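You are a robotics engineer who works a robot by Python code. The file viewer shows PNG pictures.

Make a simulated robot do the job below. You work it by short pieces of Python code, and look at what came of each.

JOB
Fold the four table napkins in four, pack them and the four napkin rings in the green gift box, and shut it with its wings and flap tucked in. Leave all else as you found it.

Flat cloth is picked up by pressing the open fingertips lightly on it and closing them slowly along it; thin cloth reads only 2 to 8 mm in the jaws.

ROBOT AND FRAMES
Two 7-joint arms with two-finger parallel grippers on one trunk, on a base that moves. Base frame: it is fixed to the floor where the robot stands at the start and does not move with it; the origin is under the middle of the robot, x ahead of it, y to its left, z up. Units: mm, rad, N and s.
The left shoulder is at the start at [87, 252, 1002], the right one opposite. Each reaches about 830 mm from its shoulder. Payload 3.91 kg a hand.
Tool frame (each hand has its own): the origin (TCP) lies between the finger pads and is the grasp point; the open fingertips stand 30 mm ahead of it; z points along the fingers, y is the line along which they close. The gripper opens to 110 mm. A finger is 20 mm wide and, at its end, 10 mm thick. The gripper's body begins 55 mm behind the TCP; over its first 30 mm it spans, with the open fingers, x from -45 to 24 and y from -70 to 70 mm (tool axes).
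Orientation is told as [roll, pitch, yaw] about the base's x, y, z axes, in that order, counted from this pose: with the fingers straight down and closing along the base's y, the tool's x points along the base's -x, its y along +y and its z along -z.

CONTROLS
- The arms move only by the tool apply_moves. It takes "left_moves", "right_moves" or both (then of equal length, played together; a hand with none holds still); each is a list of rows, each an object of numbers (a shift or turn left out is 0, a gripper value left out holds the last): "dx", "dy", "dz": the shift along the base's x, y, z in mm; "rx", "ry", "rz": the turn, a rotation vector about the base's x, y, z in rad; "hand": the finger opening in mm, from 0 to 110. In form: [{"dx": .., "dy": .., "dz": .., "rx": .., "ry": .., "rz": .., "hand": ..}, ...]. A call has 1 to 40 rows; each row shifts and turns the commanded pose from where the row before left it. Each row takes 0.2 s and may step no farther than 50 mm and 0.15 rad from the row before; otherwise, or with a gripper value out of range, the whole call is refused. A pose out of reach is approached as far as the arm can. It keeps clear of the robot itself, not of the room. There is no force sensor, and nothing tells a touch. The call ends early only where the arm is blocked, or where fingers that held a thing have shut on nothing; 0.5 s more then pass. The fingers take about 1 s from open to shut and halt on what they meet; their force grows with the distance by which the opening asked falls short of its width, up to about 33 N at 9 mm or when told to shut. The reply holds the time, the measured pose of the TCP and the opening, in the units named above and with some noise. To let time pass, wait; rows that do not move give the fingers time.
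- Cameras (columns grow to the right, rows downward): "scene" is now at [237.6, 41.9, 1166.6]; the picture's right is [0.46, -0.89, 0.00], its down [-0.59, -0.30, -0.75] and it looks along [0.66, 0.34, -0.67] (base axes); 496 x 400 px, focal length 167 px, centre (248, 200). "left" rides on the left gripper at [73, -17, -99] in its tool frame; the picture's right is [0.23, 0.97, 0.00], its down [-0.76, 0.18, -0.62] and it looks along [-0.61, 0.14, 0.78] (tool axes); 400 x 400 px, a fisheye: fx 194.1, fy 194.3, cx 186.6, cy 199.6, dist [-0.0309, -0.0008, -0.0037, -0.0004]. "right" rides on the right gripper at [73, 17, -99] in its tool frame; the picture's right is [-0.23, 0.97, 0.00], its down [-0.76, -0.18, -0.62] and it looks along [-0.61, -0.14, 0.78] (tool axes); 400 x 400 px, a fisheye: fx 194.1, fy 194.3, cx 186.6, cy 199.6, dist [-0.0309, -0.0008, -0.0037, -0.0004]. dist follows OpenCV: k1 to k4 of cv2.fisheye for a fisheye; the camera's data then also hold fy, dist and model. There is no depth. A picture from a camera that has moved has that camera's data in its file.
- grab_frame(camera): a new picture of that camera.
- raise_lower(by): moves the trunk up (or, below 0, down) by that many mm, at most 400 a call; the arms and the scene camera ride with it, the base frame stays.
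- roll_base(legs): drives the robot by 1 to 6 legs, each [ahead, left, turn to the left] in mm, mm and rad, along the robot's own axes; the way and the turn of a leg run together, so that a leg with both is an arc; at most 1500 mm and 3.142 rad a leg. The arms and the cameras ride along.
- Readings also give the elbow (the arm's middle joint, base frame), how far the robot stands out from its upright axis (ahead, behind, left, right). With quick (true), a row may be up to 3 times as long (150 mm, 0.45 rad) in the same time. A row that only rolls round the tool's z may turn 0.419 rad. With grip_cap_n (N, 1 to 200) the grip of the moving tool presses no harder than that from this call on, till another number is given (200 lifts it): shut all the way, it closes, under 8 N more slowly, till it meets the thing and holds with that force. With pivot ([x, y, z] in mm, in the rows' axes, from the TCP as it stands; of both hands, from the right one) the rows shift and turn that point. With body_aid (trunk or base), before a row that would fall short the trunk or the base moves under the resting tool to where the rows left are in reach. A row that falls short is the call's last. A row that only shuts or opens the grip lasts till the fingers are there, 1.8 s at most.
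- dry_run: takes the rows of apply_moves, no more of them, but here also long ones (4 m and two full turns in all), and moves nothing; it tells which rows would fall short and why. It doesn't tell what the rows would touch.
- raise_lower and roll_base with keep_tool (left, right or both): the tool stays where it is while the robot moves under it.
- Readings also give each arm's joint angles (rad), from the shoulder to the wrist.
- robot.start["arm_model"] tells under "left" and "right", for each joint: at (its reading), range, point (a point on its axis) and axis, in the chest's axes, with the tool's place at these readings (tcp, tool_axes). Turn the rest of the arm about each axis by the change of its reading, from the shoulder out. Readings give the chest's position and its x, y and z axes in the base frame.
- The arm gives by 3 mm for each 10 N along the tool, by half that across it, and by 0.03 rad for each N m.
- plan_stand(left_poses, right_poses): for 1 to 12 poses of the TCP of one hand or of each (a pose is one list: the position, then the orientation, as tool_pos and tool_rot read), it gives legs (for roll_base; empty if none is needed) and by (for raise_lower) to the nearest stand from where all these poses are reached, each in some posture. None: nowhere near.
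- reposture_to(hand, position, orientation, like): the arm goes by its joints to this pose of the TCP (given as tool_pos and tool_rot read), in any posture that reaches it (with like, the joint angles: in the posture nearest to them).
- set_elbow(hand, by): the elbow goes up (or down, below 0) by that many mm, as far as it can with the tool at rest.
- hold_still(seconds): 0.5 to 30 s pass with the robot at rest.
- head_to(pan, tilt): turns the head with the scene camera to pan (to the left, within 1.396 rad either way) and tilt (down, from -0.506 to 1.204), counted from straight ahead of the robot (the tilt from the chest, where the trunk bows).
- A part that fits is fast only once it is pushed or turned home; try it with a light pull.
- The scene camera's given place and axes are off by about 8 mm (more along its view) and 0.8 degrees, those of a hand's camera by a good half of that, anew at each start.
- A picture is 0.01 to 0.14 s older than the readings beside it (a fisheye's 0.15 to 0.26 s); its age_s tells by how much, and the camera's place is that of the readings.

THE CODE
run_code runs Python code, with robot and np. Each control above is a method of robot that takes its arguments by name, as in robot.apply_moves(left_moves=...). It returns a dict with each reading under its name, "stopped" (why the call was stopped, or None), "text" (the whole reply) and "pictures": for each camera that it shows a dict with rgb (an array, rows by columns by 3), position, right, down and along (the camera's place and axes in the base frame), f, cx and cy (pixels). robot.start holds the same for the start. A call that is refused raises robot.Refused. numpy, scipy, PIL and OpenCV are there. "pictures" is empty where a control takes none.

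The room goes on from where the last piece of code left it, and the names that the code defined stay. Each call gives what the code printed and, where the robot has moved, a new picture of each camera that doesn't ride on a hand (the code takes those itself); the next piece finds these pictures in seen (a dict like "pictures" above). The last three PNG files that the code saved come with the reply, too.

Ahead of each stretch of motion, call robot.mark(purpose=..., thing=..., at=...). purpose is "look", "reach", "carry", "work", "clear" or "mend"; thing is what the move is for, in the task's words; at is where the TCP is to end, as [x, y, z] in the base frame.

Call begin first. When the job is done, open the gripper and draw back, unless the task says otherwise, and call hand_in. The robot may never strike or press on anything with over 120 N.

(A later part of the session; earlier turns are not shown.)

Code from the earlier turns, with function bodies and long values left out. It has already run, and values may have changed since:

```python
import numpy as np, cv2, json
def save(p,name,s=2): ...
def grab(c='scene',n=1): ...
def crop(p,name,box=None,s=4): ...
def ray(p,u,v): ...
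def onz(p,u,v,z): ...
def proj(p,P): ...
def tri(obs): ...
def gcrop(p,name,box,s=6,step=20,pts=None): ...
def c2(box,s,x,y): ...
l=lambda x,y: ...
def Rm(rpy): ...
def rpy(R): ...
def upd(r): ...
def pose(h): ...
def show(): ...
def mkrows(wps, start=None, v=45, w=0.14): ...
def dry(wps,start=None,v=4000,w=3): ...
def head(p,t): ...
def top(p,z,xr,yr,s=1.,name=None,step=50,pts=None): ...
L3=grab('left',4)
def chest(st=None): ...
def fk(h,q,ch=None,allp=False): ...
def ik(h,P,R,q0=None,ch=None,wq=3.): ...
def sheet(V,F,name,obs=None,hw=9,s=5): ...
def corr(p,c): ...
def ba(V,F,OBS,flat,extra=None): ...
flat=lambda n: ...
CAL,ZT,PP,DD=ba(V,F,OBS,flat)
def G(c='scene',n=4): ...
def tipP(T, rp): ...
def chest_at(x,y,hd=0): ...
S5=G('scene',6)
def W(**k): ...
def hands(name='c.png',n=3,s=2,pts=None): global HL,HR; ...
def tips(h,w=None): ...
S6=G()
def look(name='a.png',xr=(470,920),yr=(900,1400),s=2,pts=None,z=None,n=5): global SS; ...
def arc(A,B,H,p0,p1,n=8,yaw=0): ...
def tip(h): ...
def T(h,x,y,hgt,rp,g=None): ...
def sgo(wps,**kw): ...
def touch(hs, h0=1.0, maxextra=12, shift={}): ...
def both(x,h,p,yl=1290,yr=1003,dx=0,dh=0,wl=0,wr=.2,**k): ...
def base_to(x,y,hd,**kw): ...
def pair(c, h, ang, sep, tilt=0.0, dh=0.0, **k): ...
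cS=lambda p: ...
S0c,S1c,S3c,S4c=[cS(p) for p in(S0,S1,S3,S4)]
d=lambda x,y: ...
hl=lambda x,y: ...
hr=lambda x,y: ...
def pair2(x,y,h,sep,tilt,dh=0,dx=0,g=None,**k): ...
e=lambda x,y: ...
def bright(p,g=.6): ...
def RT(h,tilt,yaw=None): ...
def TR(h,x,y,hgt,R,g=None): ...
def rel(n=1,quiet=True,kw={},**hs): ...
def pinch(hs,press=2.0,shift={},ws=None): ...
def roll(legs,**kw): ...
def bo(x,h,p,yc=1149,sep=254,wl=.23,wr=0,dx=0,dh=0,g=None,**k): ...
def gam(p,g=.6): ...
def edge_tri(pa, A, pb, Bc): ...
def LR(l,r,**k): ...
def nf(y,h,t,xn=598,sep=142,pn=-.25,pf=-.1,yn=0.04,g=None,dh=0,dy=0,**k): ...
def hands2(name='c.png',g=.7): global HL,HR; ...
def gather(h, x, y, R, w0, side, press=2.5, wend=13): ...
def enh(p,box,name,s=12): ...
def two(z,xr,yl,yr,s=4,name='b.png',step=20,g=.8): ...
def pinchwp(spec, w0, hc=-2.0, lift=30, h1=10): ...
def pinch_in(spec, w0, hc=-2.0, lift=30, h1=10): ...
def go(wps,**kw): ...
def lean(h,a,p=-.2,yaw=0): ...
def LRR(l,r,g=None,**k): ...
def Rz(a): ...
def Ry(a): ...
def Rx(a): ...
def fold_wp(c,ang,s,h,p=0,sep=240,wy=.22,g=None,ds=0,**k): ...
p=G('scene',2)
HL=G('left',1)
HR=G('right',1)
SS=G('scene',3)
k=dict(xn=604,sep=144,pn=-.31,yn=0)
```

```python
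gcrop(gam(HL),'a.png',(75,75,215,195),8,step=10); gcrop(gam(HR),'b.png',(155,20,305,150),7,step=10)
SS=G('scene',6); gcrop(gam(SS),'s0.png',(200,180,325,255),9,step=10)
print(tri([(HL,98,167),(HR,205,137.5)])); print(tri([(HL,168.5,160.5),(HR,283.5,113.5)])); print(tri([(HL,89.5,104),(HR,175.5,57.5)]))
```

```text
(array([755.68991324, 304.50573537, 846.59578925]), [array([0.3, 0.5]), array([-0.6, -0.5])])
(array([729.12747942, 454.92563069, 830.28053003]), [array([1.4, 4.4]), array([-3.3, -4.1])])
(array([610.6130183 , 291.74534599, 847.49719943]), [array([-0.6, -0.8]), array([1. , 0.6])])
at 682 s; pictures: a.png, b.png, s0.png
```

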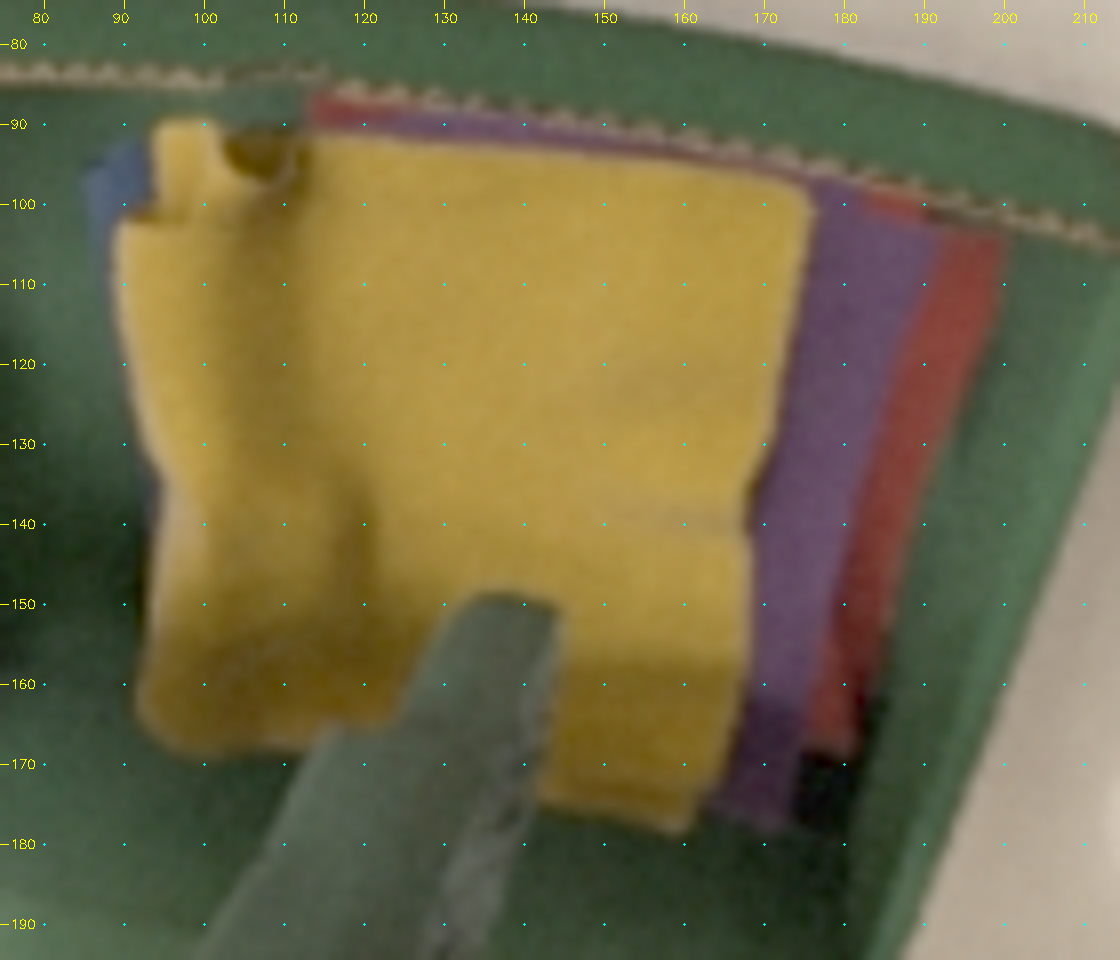

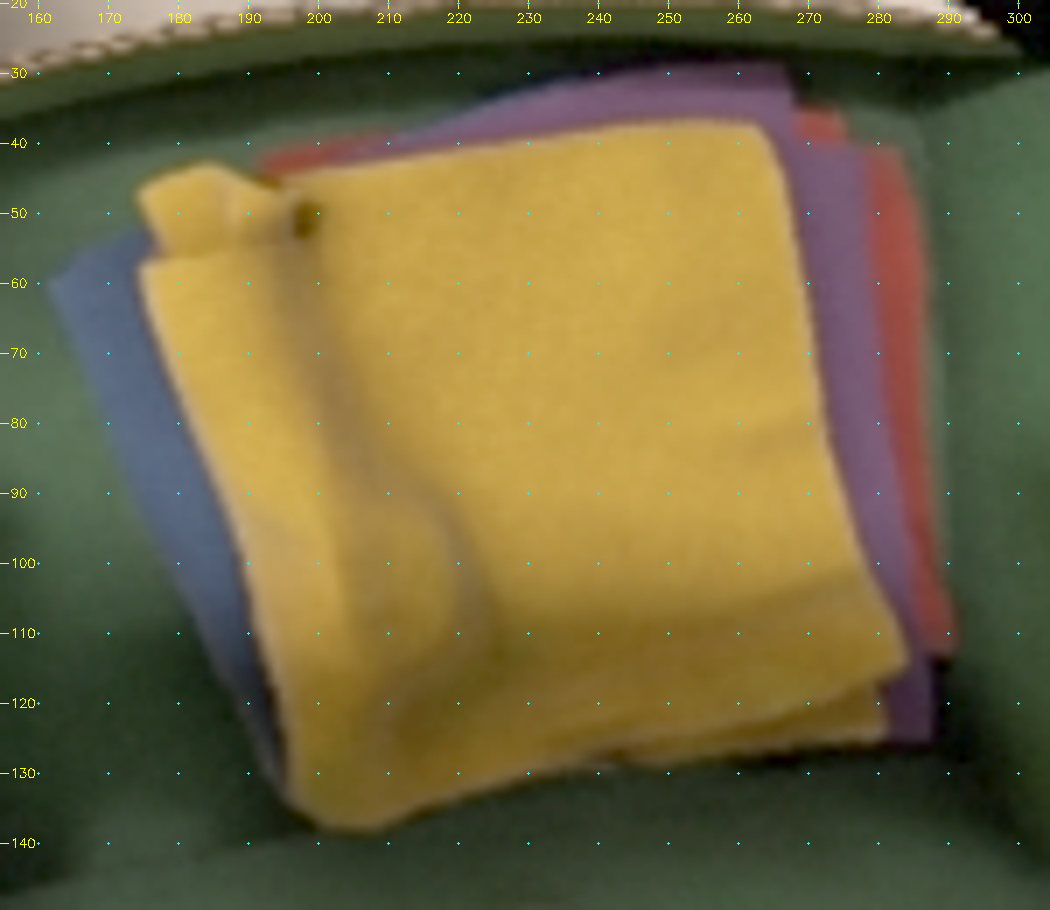

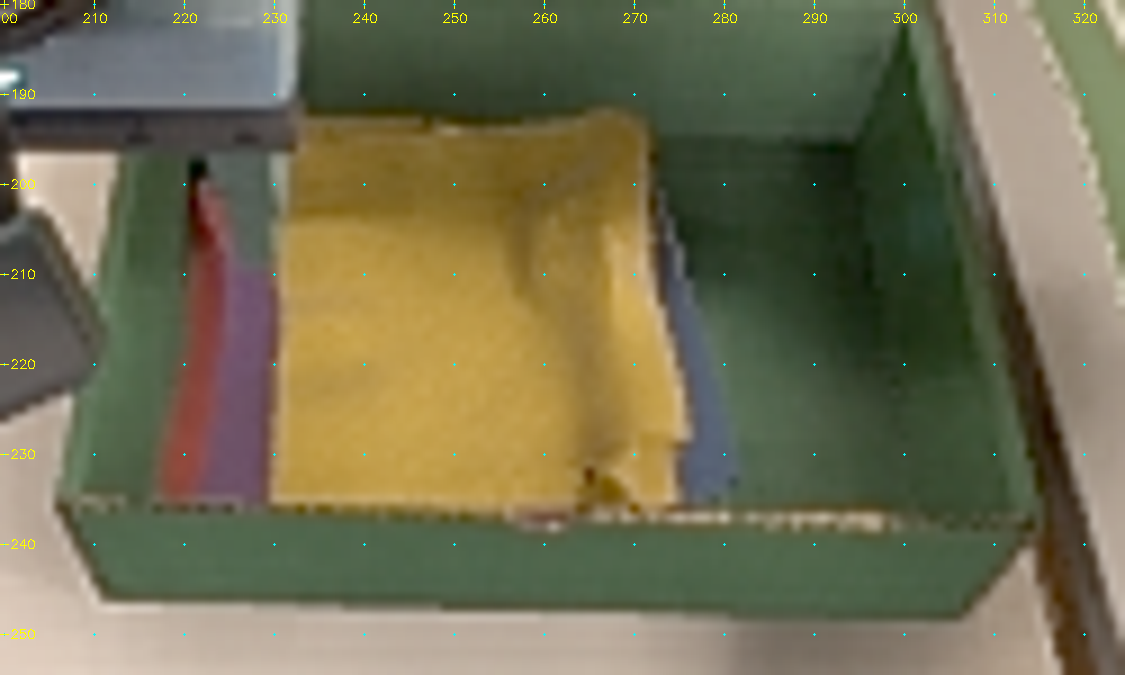

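```python
import inspect
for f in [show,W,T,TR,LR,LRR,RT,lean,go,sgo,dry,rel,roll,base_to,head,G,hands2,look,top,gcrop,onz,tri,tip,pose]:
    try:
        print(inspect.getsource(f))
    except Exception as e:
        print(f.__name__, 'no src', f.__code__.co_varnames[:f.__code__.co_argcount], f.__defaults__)
show()
S=G('scene',3) if True else None
print(type(S), S.keys() if hasattr(S,'keys') else '')
from PIL import Image
Image.fromarray(S['rgb']).resize((1488,1200),Image.LANCZOS).save('s.png')
```

```text
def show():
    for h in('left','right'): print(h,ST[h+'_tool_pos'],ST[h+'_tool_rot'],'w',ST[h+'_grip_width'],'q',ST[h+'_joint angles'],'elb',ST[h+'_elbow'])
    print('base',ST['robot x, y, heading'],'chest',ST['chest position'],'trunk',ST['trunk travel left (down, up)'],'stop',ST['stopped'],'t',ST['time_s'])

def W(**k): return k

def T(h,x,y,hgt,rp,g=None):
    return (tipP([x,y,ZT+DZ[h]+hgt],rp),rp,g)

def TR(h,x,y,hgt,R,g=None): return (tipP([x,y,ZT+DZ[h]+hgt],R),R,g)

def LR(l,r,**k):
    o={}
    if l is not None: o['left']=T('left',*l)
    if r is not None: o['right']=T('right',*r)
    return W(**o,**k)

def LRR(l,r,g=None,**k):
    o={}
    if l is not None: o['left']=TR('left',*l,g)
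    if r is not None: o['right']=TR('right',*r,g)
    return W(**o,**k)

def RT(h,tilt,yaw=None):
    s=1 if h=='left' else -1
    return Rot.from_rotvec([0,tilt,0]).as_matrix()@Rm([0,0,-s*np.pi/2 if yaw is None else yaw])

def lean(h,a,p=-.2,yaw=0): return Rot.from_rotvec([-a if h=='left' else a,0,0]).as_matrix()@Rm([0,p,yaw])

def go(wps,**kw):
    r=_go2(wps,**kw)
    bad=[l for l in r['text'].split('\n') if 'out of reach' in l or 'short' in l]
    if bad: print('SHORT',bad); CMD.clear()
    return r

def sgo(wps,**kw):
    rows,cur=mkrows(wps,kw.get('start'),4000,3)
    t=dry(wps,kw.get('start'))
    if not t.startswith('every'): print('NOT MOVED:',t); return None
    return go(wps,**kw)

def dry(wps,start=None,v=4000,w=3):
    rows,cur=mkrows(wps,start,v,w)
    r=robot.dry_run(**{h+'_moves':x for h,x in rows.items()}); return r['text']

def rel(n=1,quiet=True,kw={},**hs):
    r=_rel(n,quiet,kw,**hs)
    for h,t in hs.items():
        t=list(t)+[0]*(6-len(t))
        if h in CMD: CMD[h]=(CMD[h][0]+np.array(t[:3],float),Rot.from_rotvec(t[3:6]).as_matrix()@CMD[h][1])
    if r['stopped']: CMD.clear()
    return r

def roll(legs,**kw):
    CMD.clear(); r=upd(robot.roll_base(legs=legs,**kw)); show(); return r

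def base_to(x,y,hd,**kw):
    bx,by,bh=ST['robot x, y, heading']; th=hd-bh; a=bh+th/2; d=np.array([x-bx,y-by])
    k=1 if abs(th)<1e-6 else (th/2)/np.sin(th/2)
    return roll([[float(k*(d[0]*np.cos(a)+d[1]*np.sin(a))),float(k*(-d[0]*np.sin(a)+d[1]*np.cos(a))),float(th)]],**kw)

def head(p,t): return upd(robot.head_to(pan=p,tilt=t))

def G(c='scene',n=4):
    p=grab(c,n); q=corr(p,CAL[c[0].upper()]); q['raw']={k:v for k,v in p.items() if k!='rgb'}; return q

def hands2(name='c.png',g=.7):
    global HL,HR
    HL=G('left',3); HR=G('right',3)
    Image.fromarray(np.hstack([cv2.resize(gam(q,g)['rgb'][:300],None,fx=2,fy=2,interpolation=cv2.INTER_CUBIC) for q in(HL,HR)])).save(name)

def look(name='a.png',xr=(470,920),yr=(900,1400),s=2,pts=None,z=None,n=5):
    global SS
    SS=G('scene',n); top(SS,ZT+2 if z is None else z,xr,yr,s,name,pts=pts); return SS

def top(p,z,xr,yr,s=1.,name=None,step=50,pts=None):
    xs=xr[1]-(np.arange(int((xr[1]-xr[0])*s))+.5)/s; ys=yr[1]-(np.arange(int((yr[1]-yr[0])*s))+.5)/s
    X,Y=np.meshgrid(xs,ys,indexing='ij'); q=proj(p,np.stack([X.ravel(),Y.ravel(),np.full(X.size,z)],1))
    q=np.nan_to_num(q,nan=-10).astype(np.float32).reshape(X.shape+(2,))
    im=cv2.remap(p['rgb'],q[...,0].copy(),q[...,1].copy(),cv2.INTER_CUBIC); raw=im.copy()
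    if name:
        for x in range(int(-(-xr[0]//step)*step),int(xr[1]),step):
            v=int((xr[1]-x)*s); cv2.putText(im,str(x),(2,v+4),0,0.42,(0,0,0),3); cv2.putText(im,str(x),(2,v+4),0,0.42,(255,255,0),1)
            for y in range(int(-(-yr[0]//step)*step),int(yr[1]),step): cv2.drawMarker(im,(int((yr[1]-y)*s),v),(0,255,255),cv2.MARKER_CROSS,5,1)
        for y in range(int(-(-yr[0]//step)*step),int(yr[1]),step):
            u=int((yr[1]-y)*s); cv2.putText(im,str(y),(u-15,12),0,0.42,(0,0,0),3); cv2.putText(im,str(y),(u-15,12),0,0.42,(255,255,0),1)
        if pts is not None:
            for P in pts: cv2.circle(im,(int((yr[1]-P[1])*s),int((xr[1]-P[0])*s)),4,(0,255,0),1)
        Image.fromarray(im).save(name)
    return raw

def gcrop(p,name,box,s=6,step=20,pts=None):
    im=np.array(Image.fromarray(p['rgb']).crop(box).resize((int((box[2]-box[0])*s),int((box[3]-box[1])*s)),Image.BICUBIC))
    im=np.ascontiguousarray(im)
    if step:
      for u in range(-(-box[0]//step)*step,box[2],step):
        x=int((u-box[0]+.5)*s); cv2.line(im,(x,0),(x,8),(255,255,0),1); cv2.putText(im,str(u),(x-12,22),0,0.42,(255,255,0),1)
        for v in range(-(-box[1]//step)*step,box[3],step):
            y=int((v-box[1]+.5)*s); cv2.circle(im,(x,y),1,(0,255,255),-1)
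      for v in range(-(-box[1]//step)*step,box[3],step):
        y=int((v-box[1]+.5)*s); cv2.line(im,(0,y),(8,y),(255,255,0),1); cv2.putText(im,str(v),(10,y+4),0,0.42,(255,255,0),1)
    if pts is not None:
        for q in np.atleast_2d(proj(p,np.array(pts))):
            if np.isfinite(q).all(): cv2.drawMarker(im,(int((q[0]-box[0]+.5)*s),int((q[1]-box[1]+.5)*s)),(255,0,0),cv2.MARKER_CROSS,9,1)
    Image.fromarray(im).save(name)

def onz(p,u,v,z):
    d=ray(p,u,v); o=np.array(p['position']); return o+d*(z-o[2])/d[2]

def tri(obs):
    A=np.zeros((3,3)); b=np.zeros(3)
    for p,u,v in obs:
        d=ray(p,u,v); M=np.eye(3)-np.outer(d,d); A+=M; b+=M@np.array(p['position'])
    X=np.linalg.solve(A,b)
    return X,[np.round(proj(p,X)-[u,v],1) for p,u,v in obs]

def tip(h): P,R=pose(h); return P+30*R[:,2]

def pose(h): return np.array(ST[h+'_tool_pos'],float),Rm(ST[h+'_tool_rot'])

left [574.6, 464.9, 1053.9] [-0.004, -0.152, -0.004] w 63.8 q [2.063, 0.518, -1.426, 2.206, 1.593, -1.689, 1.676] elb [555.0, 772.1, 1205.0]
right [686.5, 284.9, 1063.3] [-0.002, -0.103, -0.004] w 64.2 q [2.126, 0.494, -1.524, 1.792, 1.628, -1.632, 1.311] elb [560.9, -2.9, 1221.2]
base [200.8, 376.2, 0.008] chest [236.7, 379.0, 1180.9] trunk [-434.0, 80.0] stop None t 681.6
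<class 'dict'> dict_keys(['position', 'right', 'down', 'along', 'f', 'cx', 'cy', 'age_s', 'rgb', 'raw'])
at 682 s; pictures: s.png
```

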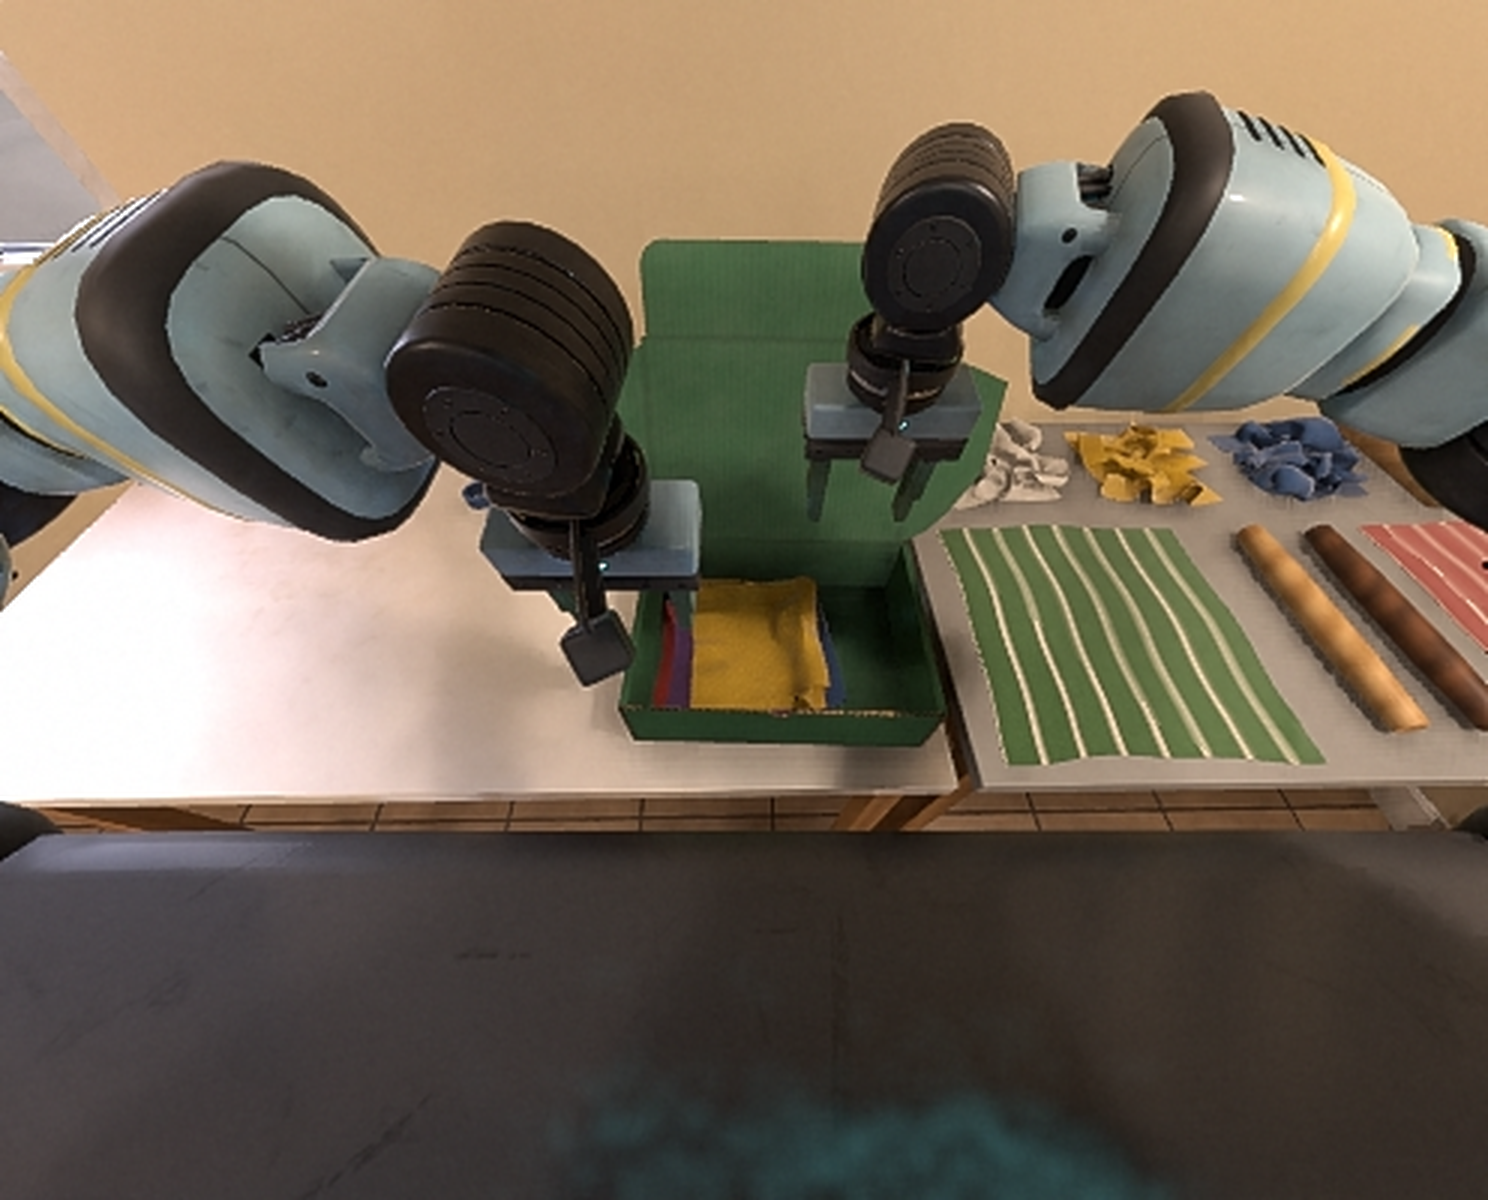

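```python
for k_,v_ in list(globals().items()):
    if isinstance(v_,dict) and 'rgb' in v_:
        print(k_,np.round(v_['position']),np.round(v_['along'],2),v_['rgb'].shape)
print(robot.start.keys())
P0=robot.start['pictures']['scene']
Image.fromarray(P0['rgb']).resize((1488,1200),Image.LANCZOS).save('s.png')
import os; print([f for f in os.listdir('.') if f.endswith('png')])
```

```text
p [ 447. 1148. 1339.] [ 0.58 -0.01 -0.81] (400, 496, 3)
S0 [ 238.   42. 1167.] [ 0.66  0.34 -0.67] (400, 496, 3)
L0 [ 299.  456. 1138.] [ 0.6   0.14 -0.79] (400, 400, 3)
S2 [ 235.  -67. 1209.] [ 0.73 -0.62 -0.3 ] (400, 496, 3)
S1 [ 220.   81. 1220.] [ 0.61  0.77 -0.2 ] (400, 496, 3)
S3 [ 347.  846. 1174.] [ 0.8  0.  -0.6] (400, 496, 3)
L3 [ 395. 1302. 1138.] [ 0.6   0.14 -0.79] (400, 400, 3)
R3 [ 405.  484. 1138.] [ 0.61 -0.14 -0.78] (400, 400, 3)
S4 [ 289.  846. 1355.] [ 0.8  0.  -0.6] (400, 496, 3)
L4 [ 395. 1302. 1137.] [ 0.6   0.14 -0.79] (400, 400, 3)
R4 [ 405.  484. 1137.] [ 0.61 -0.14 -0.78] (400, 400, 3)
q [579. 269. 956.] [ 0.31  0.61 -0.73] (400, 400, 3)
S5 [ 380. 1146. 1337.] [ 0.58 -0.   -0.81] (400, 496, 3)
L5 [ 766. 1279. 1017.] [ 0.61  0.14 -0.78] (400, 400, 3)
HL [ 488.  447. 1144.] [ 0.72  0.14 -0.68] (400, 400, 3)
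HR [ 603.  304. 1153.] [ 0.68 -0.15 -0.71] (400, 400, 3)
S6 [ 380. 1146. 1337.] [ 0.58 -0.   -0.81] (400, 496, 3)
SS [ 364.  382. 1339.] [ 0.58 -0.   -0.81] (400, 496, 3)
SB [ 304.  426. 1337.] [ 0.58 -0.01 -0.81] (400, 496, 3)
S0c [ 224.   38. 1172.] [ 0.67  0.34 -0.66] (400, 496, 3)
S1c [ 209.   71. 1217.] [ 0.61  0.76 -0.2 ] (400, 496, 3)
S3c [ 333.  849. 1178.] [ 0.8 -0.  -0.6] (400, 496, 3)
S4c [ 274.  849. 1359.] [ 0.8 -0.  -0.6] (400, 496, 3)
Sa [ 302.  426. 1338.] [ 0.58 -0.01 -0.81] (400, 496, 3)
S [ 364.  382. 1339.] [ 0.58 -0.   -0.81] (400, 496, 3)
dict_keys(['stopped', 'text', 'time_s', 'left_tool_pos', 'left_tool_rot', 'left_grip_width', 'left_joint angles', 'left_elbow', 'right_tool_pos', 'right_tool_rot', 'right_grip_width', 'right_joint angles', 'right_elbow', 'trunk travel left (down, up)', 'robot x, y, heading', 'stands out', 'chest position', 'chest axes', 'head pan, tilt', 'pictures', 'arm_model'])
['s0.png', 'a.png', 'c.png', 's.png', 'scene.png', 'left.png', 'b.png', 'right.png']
at 682 s; pictures: s.png
```

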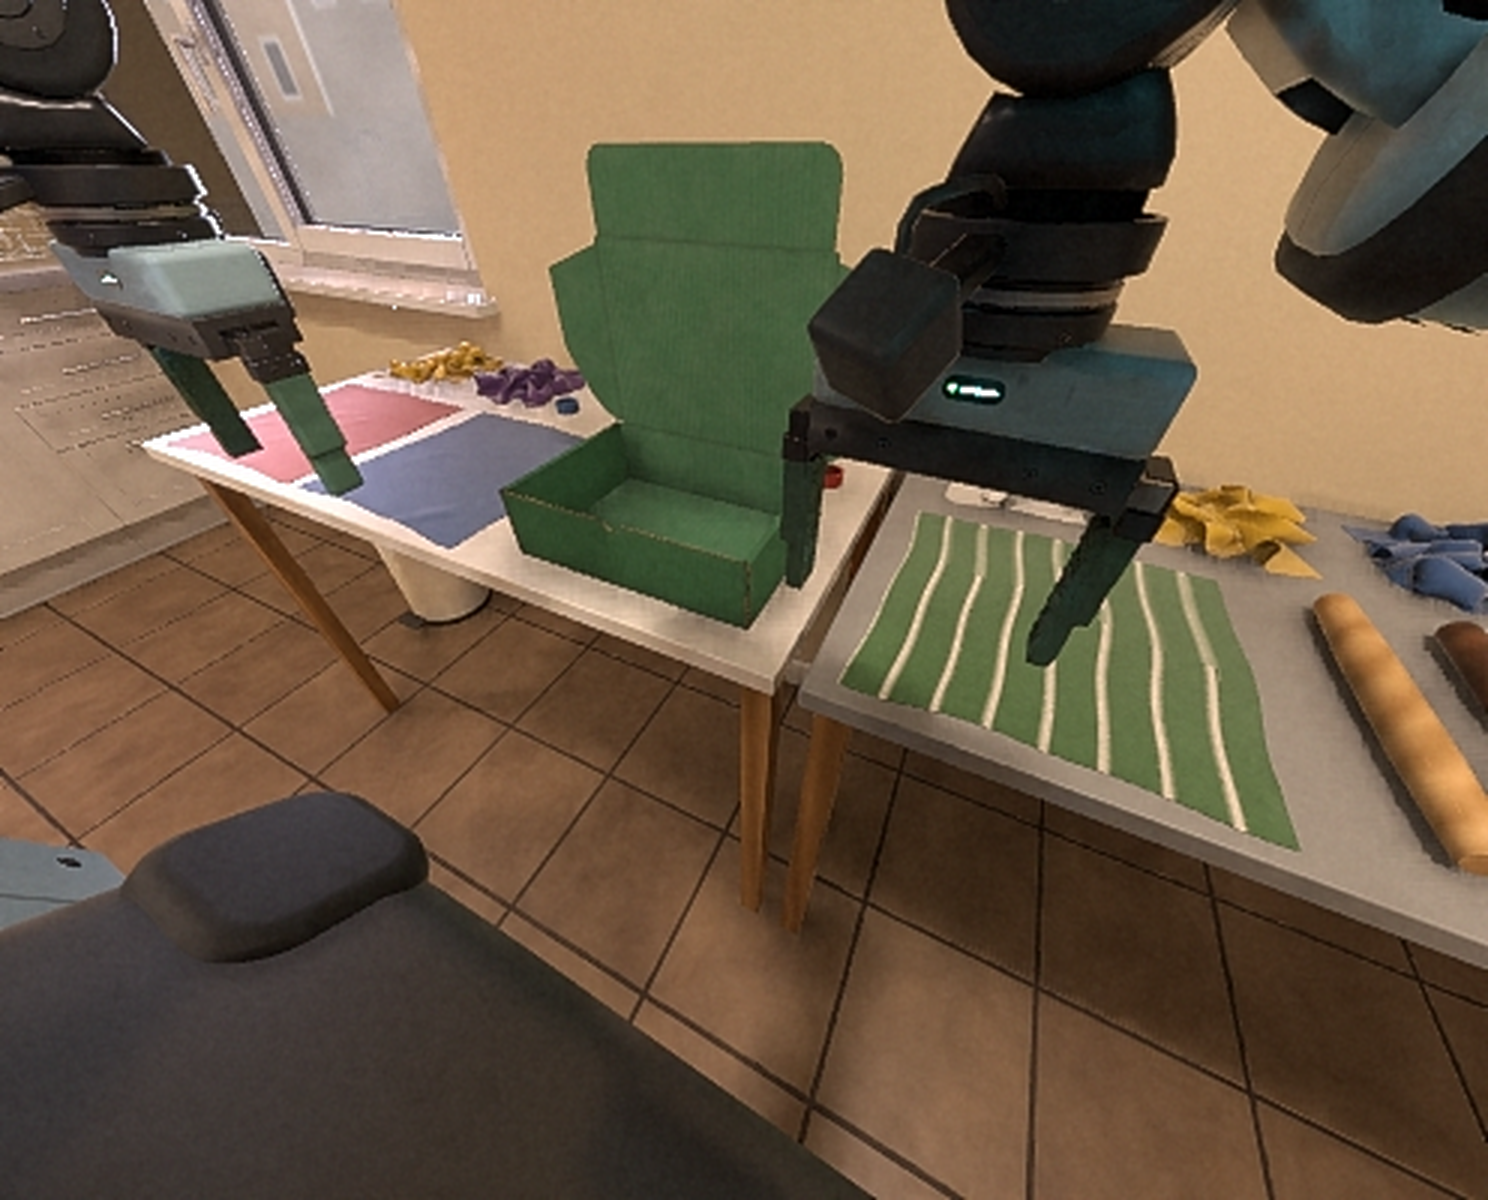

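```python
gcrop(S1c,'a.png',(250,200,450,360),s=6)
gcrop(S3c,'b.png',(220,150,420,280),s=6)
gcrop(S4c,'c.png',(220,170,420,300),s=6)
print(onz(S0c,277,158.5,ZT+12))
```

```text
[905.99039192 233.28905028 807.1449235 ]
at 682 s; pictures: a.png, b.png, c.png
```

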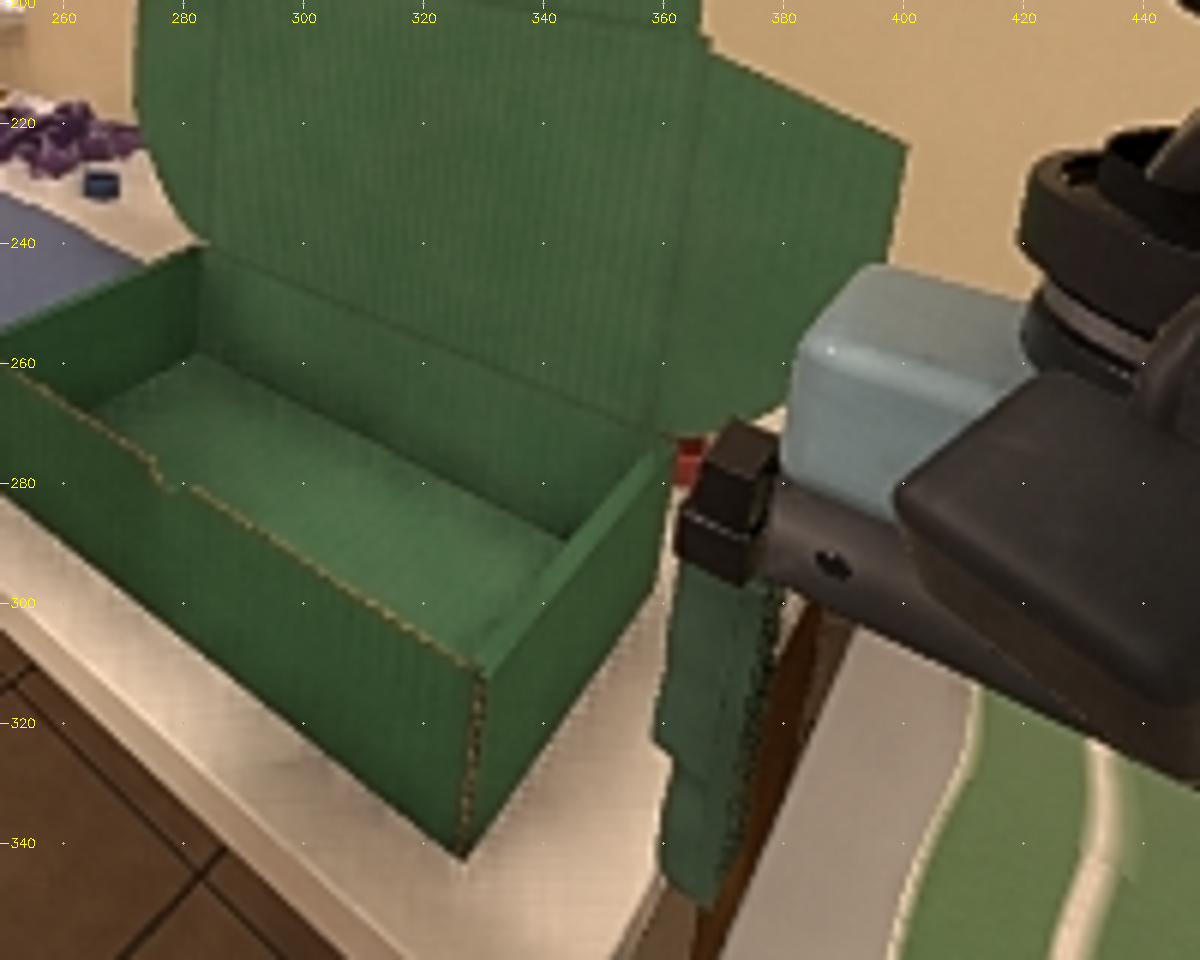

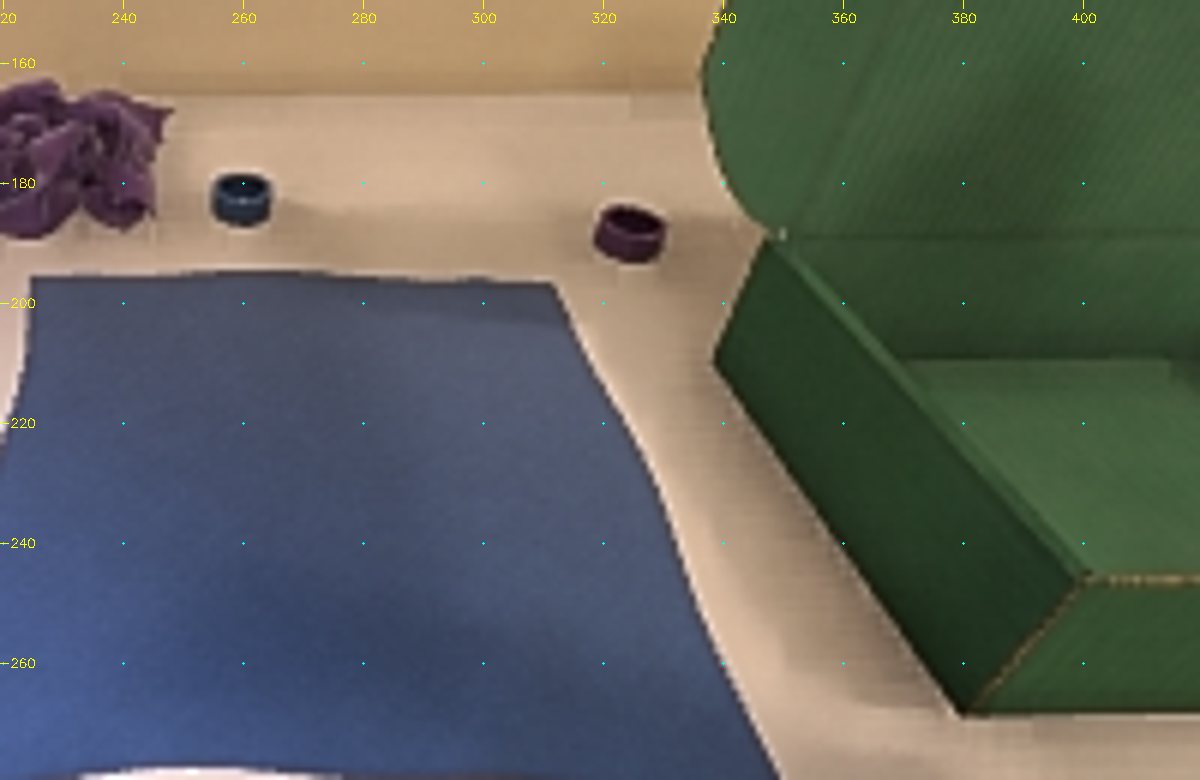

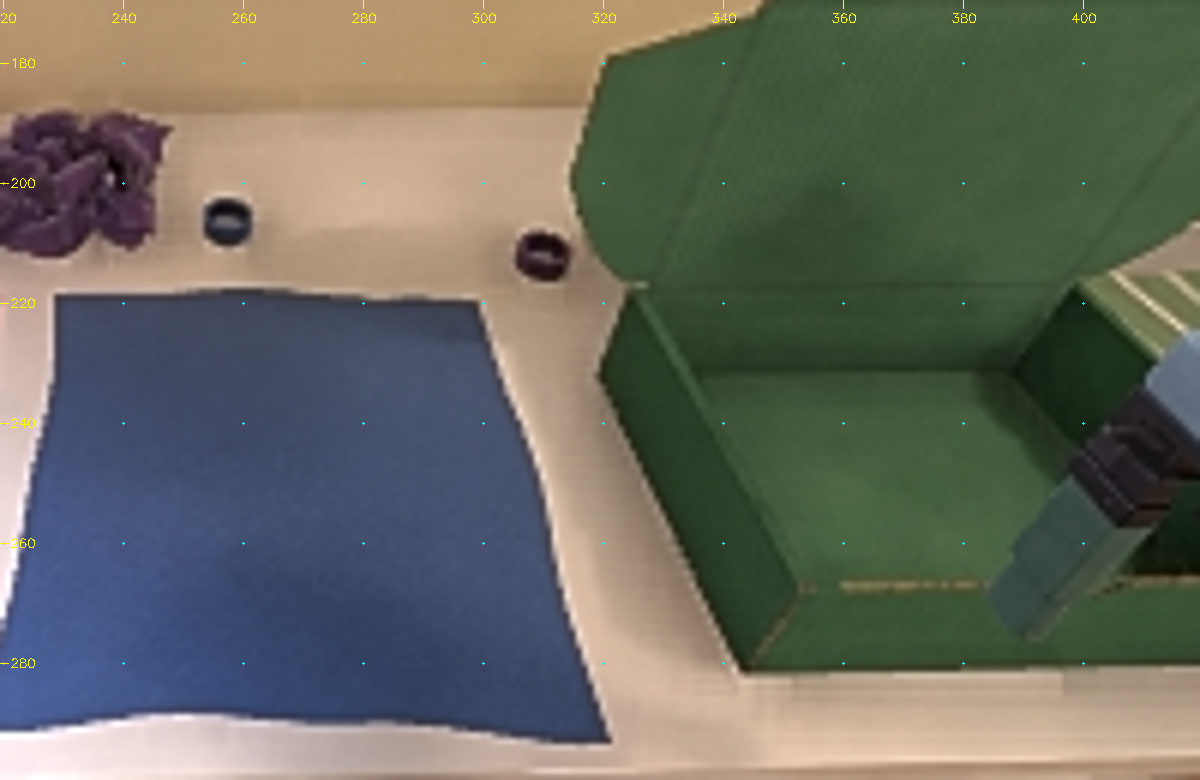

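```python
gcrop(S5,'a.png',(290,130,450,240),s=7)
gcrop(p,'b.png',(290,130,450,240),s=7)
gcrop(L3,'c.png',(250,100,400,250),s=7)
```

```text
at 682 s; pictures: a.png, b.png, c.png
```

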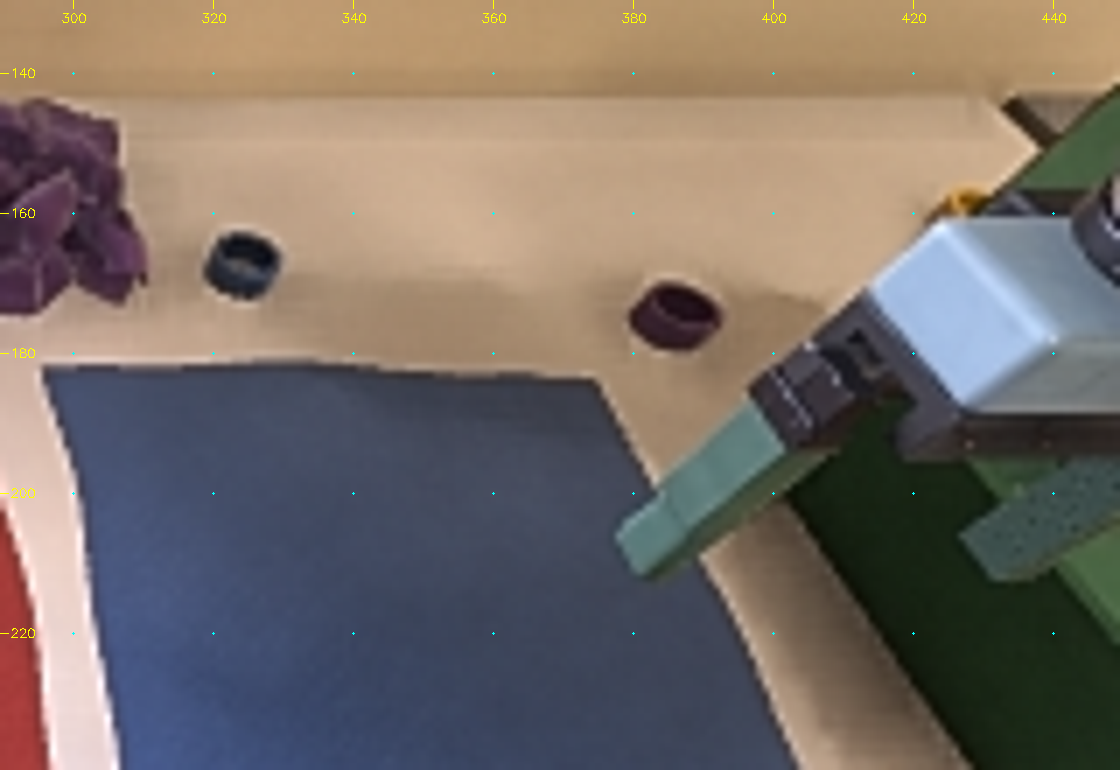

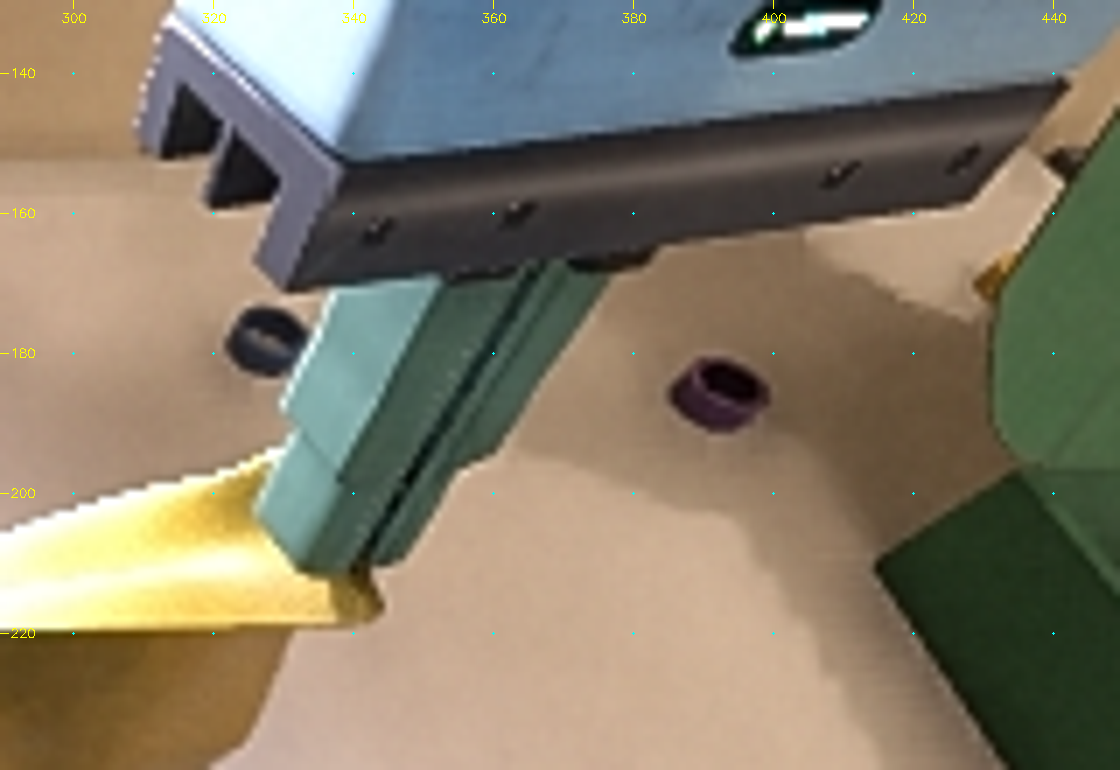

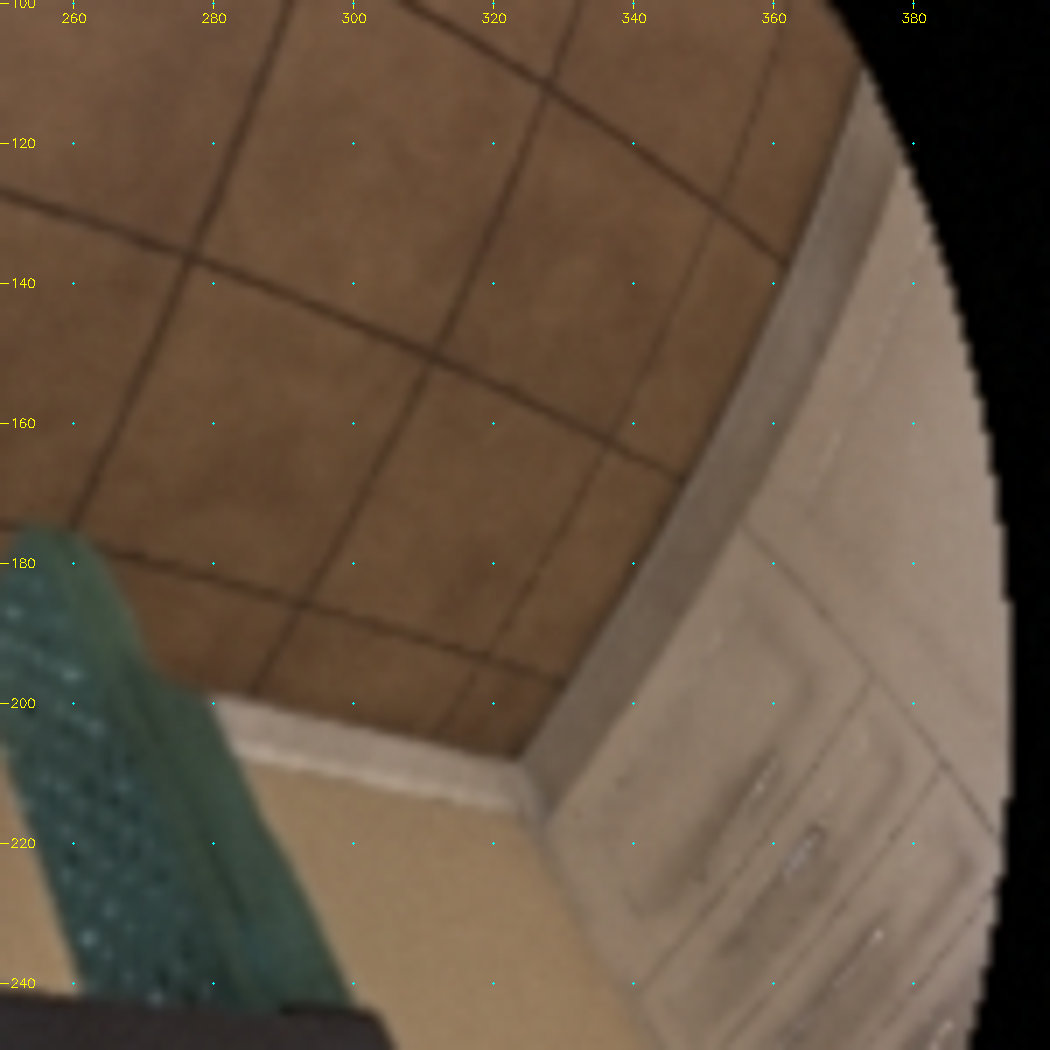

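```python
print('raw' in S5,'raw' in p, 'raw' in S6)
S5c=S5 if 'raw' in S5 else corr(S5,CAL['S']); pc=p if 'raw' in p else corr(p,CAL['S'])
for nm,P_,uv in [('blue',S5c,(324,167.3)),('blue',pc,(327.5,178.3)),('blue',S3c,(259.8,182.7)),('blue',S4c,(257.3,206.2)),
              ('purple',S5c,(386,174.6)),('purple',pc,(392.3,186)),('purple',S3c,(324.4,188.3)),('purple',S4c,(310,212)),
              ('gold',S5c,(428,161)),('gold',pc,(435.5,169.5)),('red',S0c,(276,158.8)),('red',S1c,(365,276.3))]:
    print(nm,np.round(onz(P_,*uv,ZT+12)))
gcrop(S0c,'a.png',(255,140,305,180),s=16,step=5)
print(CAL)
```

```text
True True True
blue [946. 799. 807.]
blue [944. 798. 807.]
blue [946. 796. 807.]
blue [950. 797. 807.]
purple [901. 537. 807.]
purple [900. 538. 807.]
purple [902. 535. 807.]
purple [904. 535. 807.]
gold [991. 294. 807.]
gold [997. 290. 807.]
red [901. 236. 807.]
red [909. 231. 807.]
{'S': array([-2.61835186e+00,  5.29184507e+00, -1.43395598e+01,  6.95730244e-04,
        4.64448092e-03,  9.15545218e-04]), 'L': array([-1.33874331e+00,  2.82950506e+00, -2.53233275e+00, -3.63893837e-03,
       -1.74741666e-03, -5.30030361e-03]), 'R': array([ 8.25298625e-01, -2.31017744e+00,  4.64299141e-01, -1.67450373e-03,
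       -4.05586279e-03, -5.65340980e-03])}
at 682 s; pictures: a.png
```

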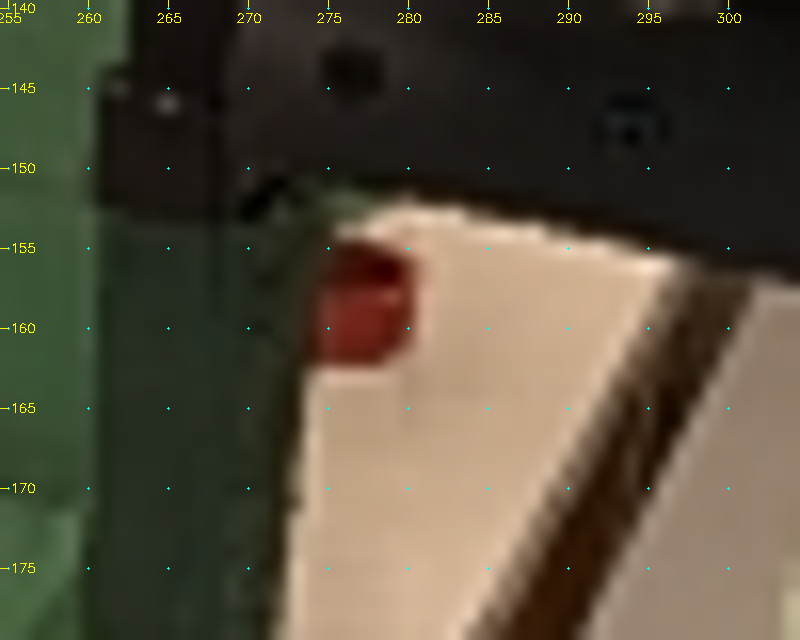

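```python
HL=G('left',4); HR=G('right',4)
top(gam(HR,.6),ZT+4,(530,830),(150,420),3,'a.png',step=20)
gcrop(gam(HR,.6),'b.png',(40,0,400,330),s=3)
gcrop(gam(HL,.6),'c.png',(0,0,360,330),s=3)
```

```text
at 682 s; pictures: a.png, b.png, c.png
```

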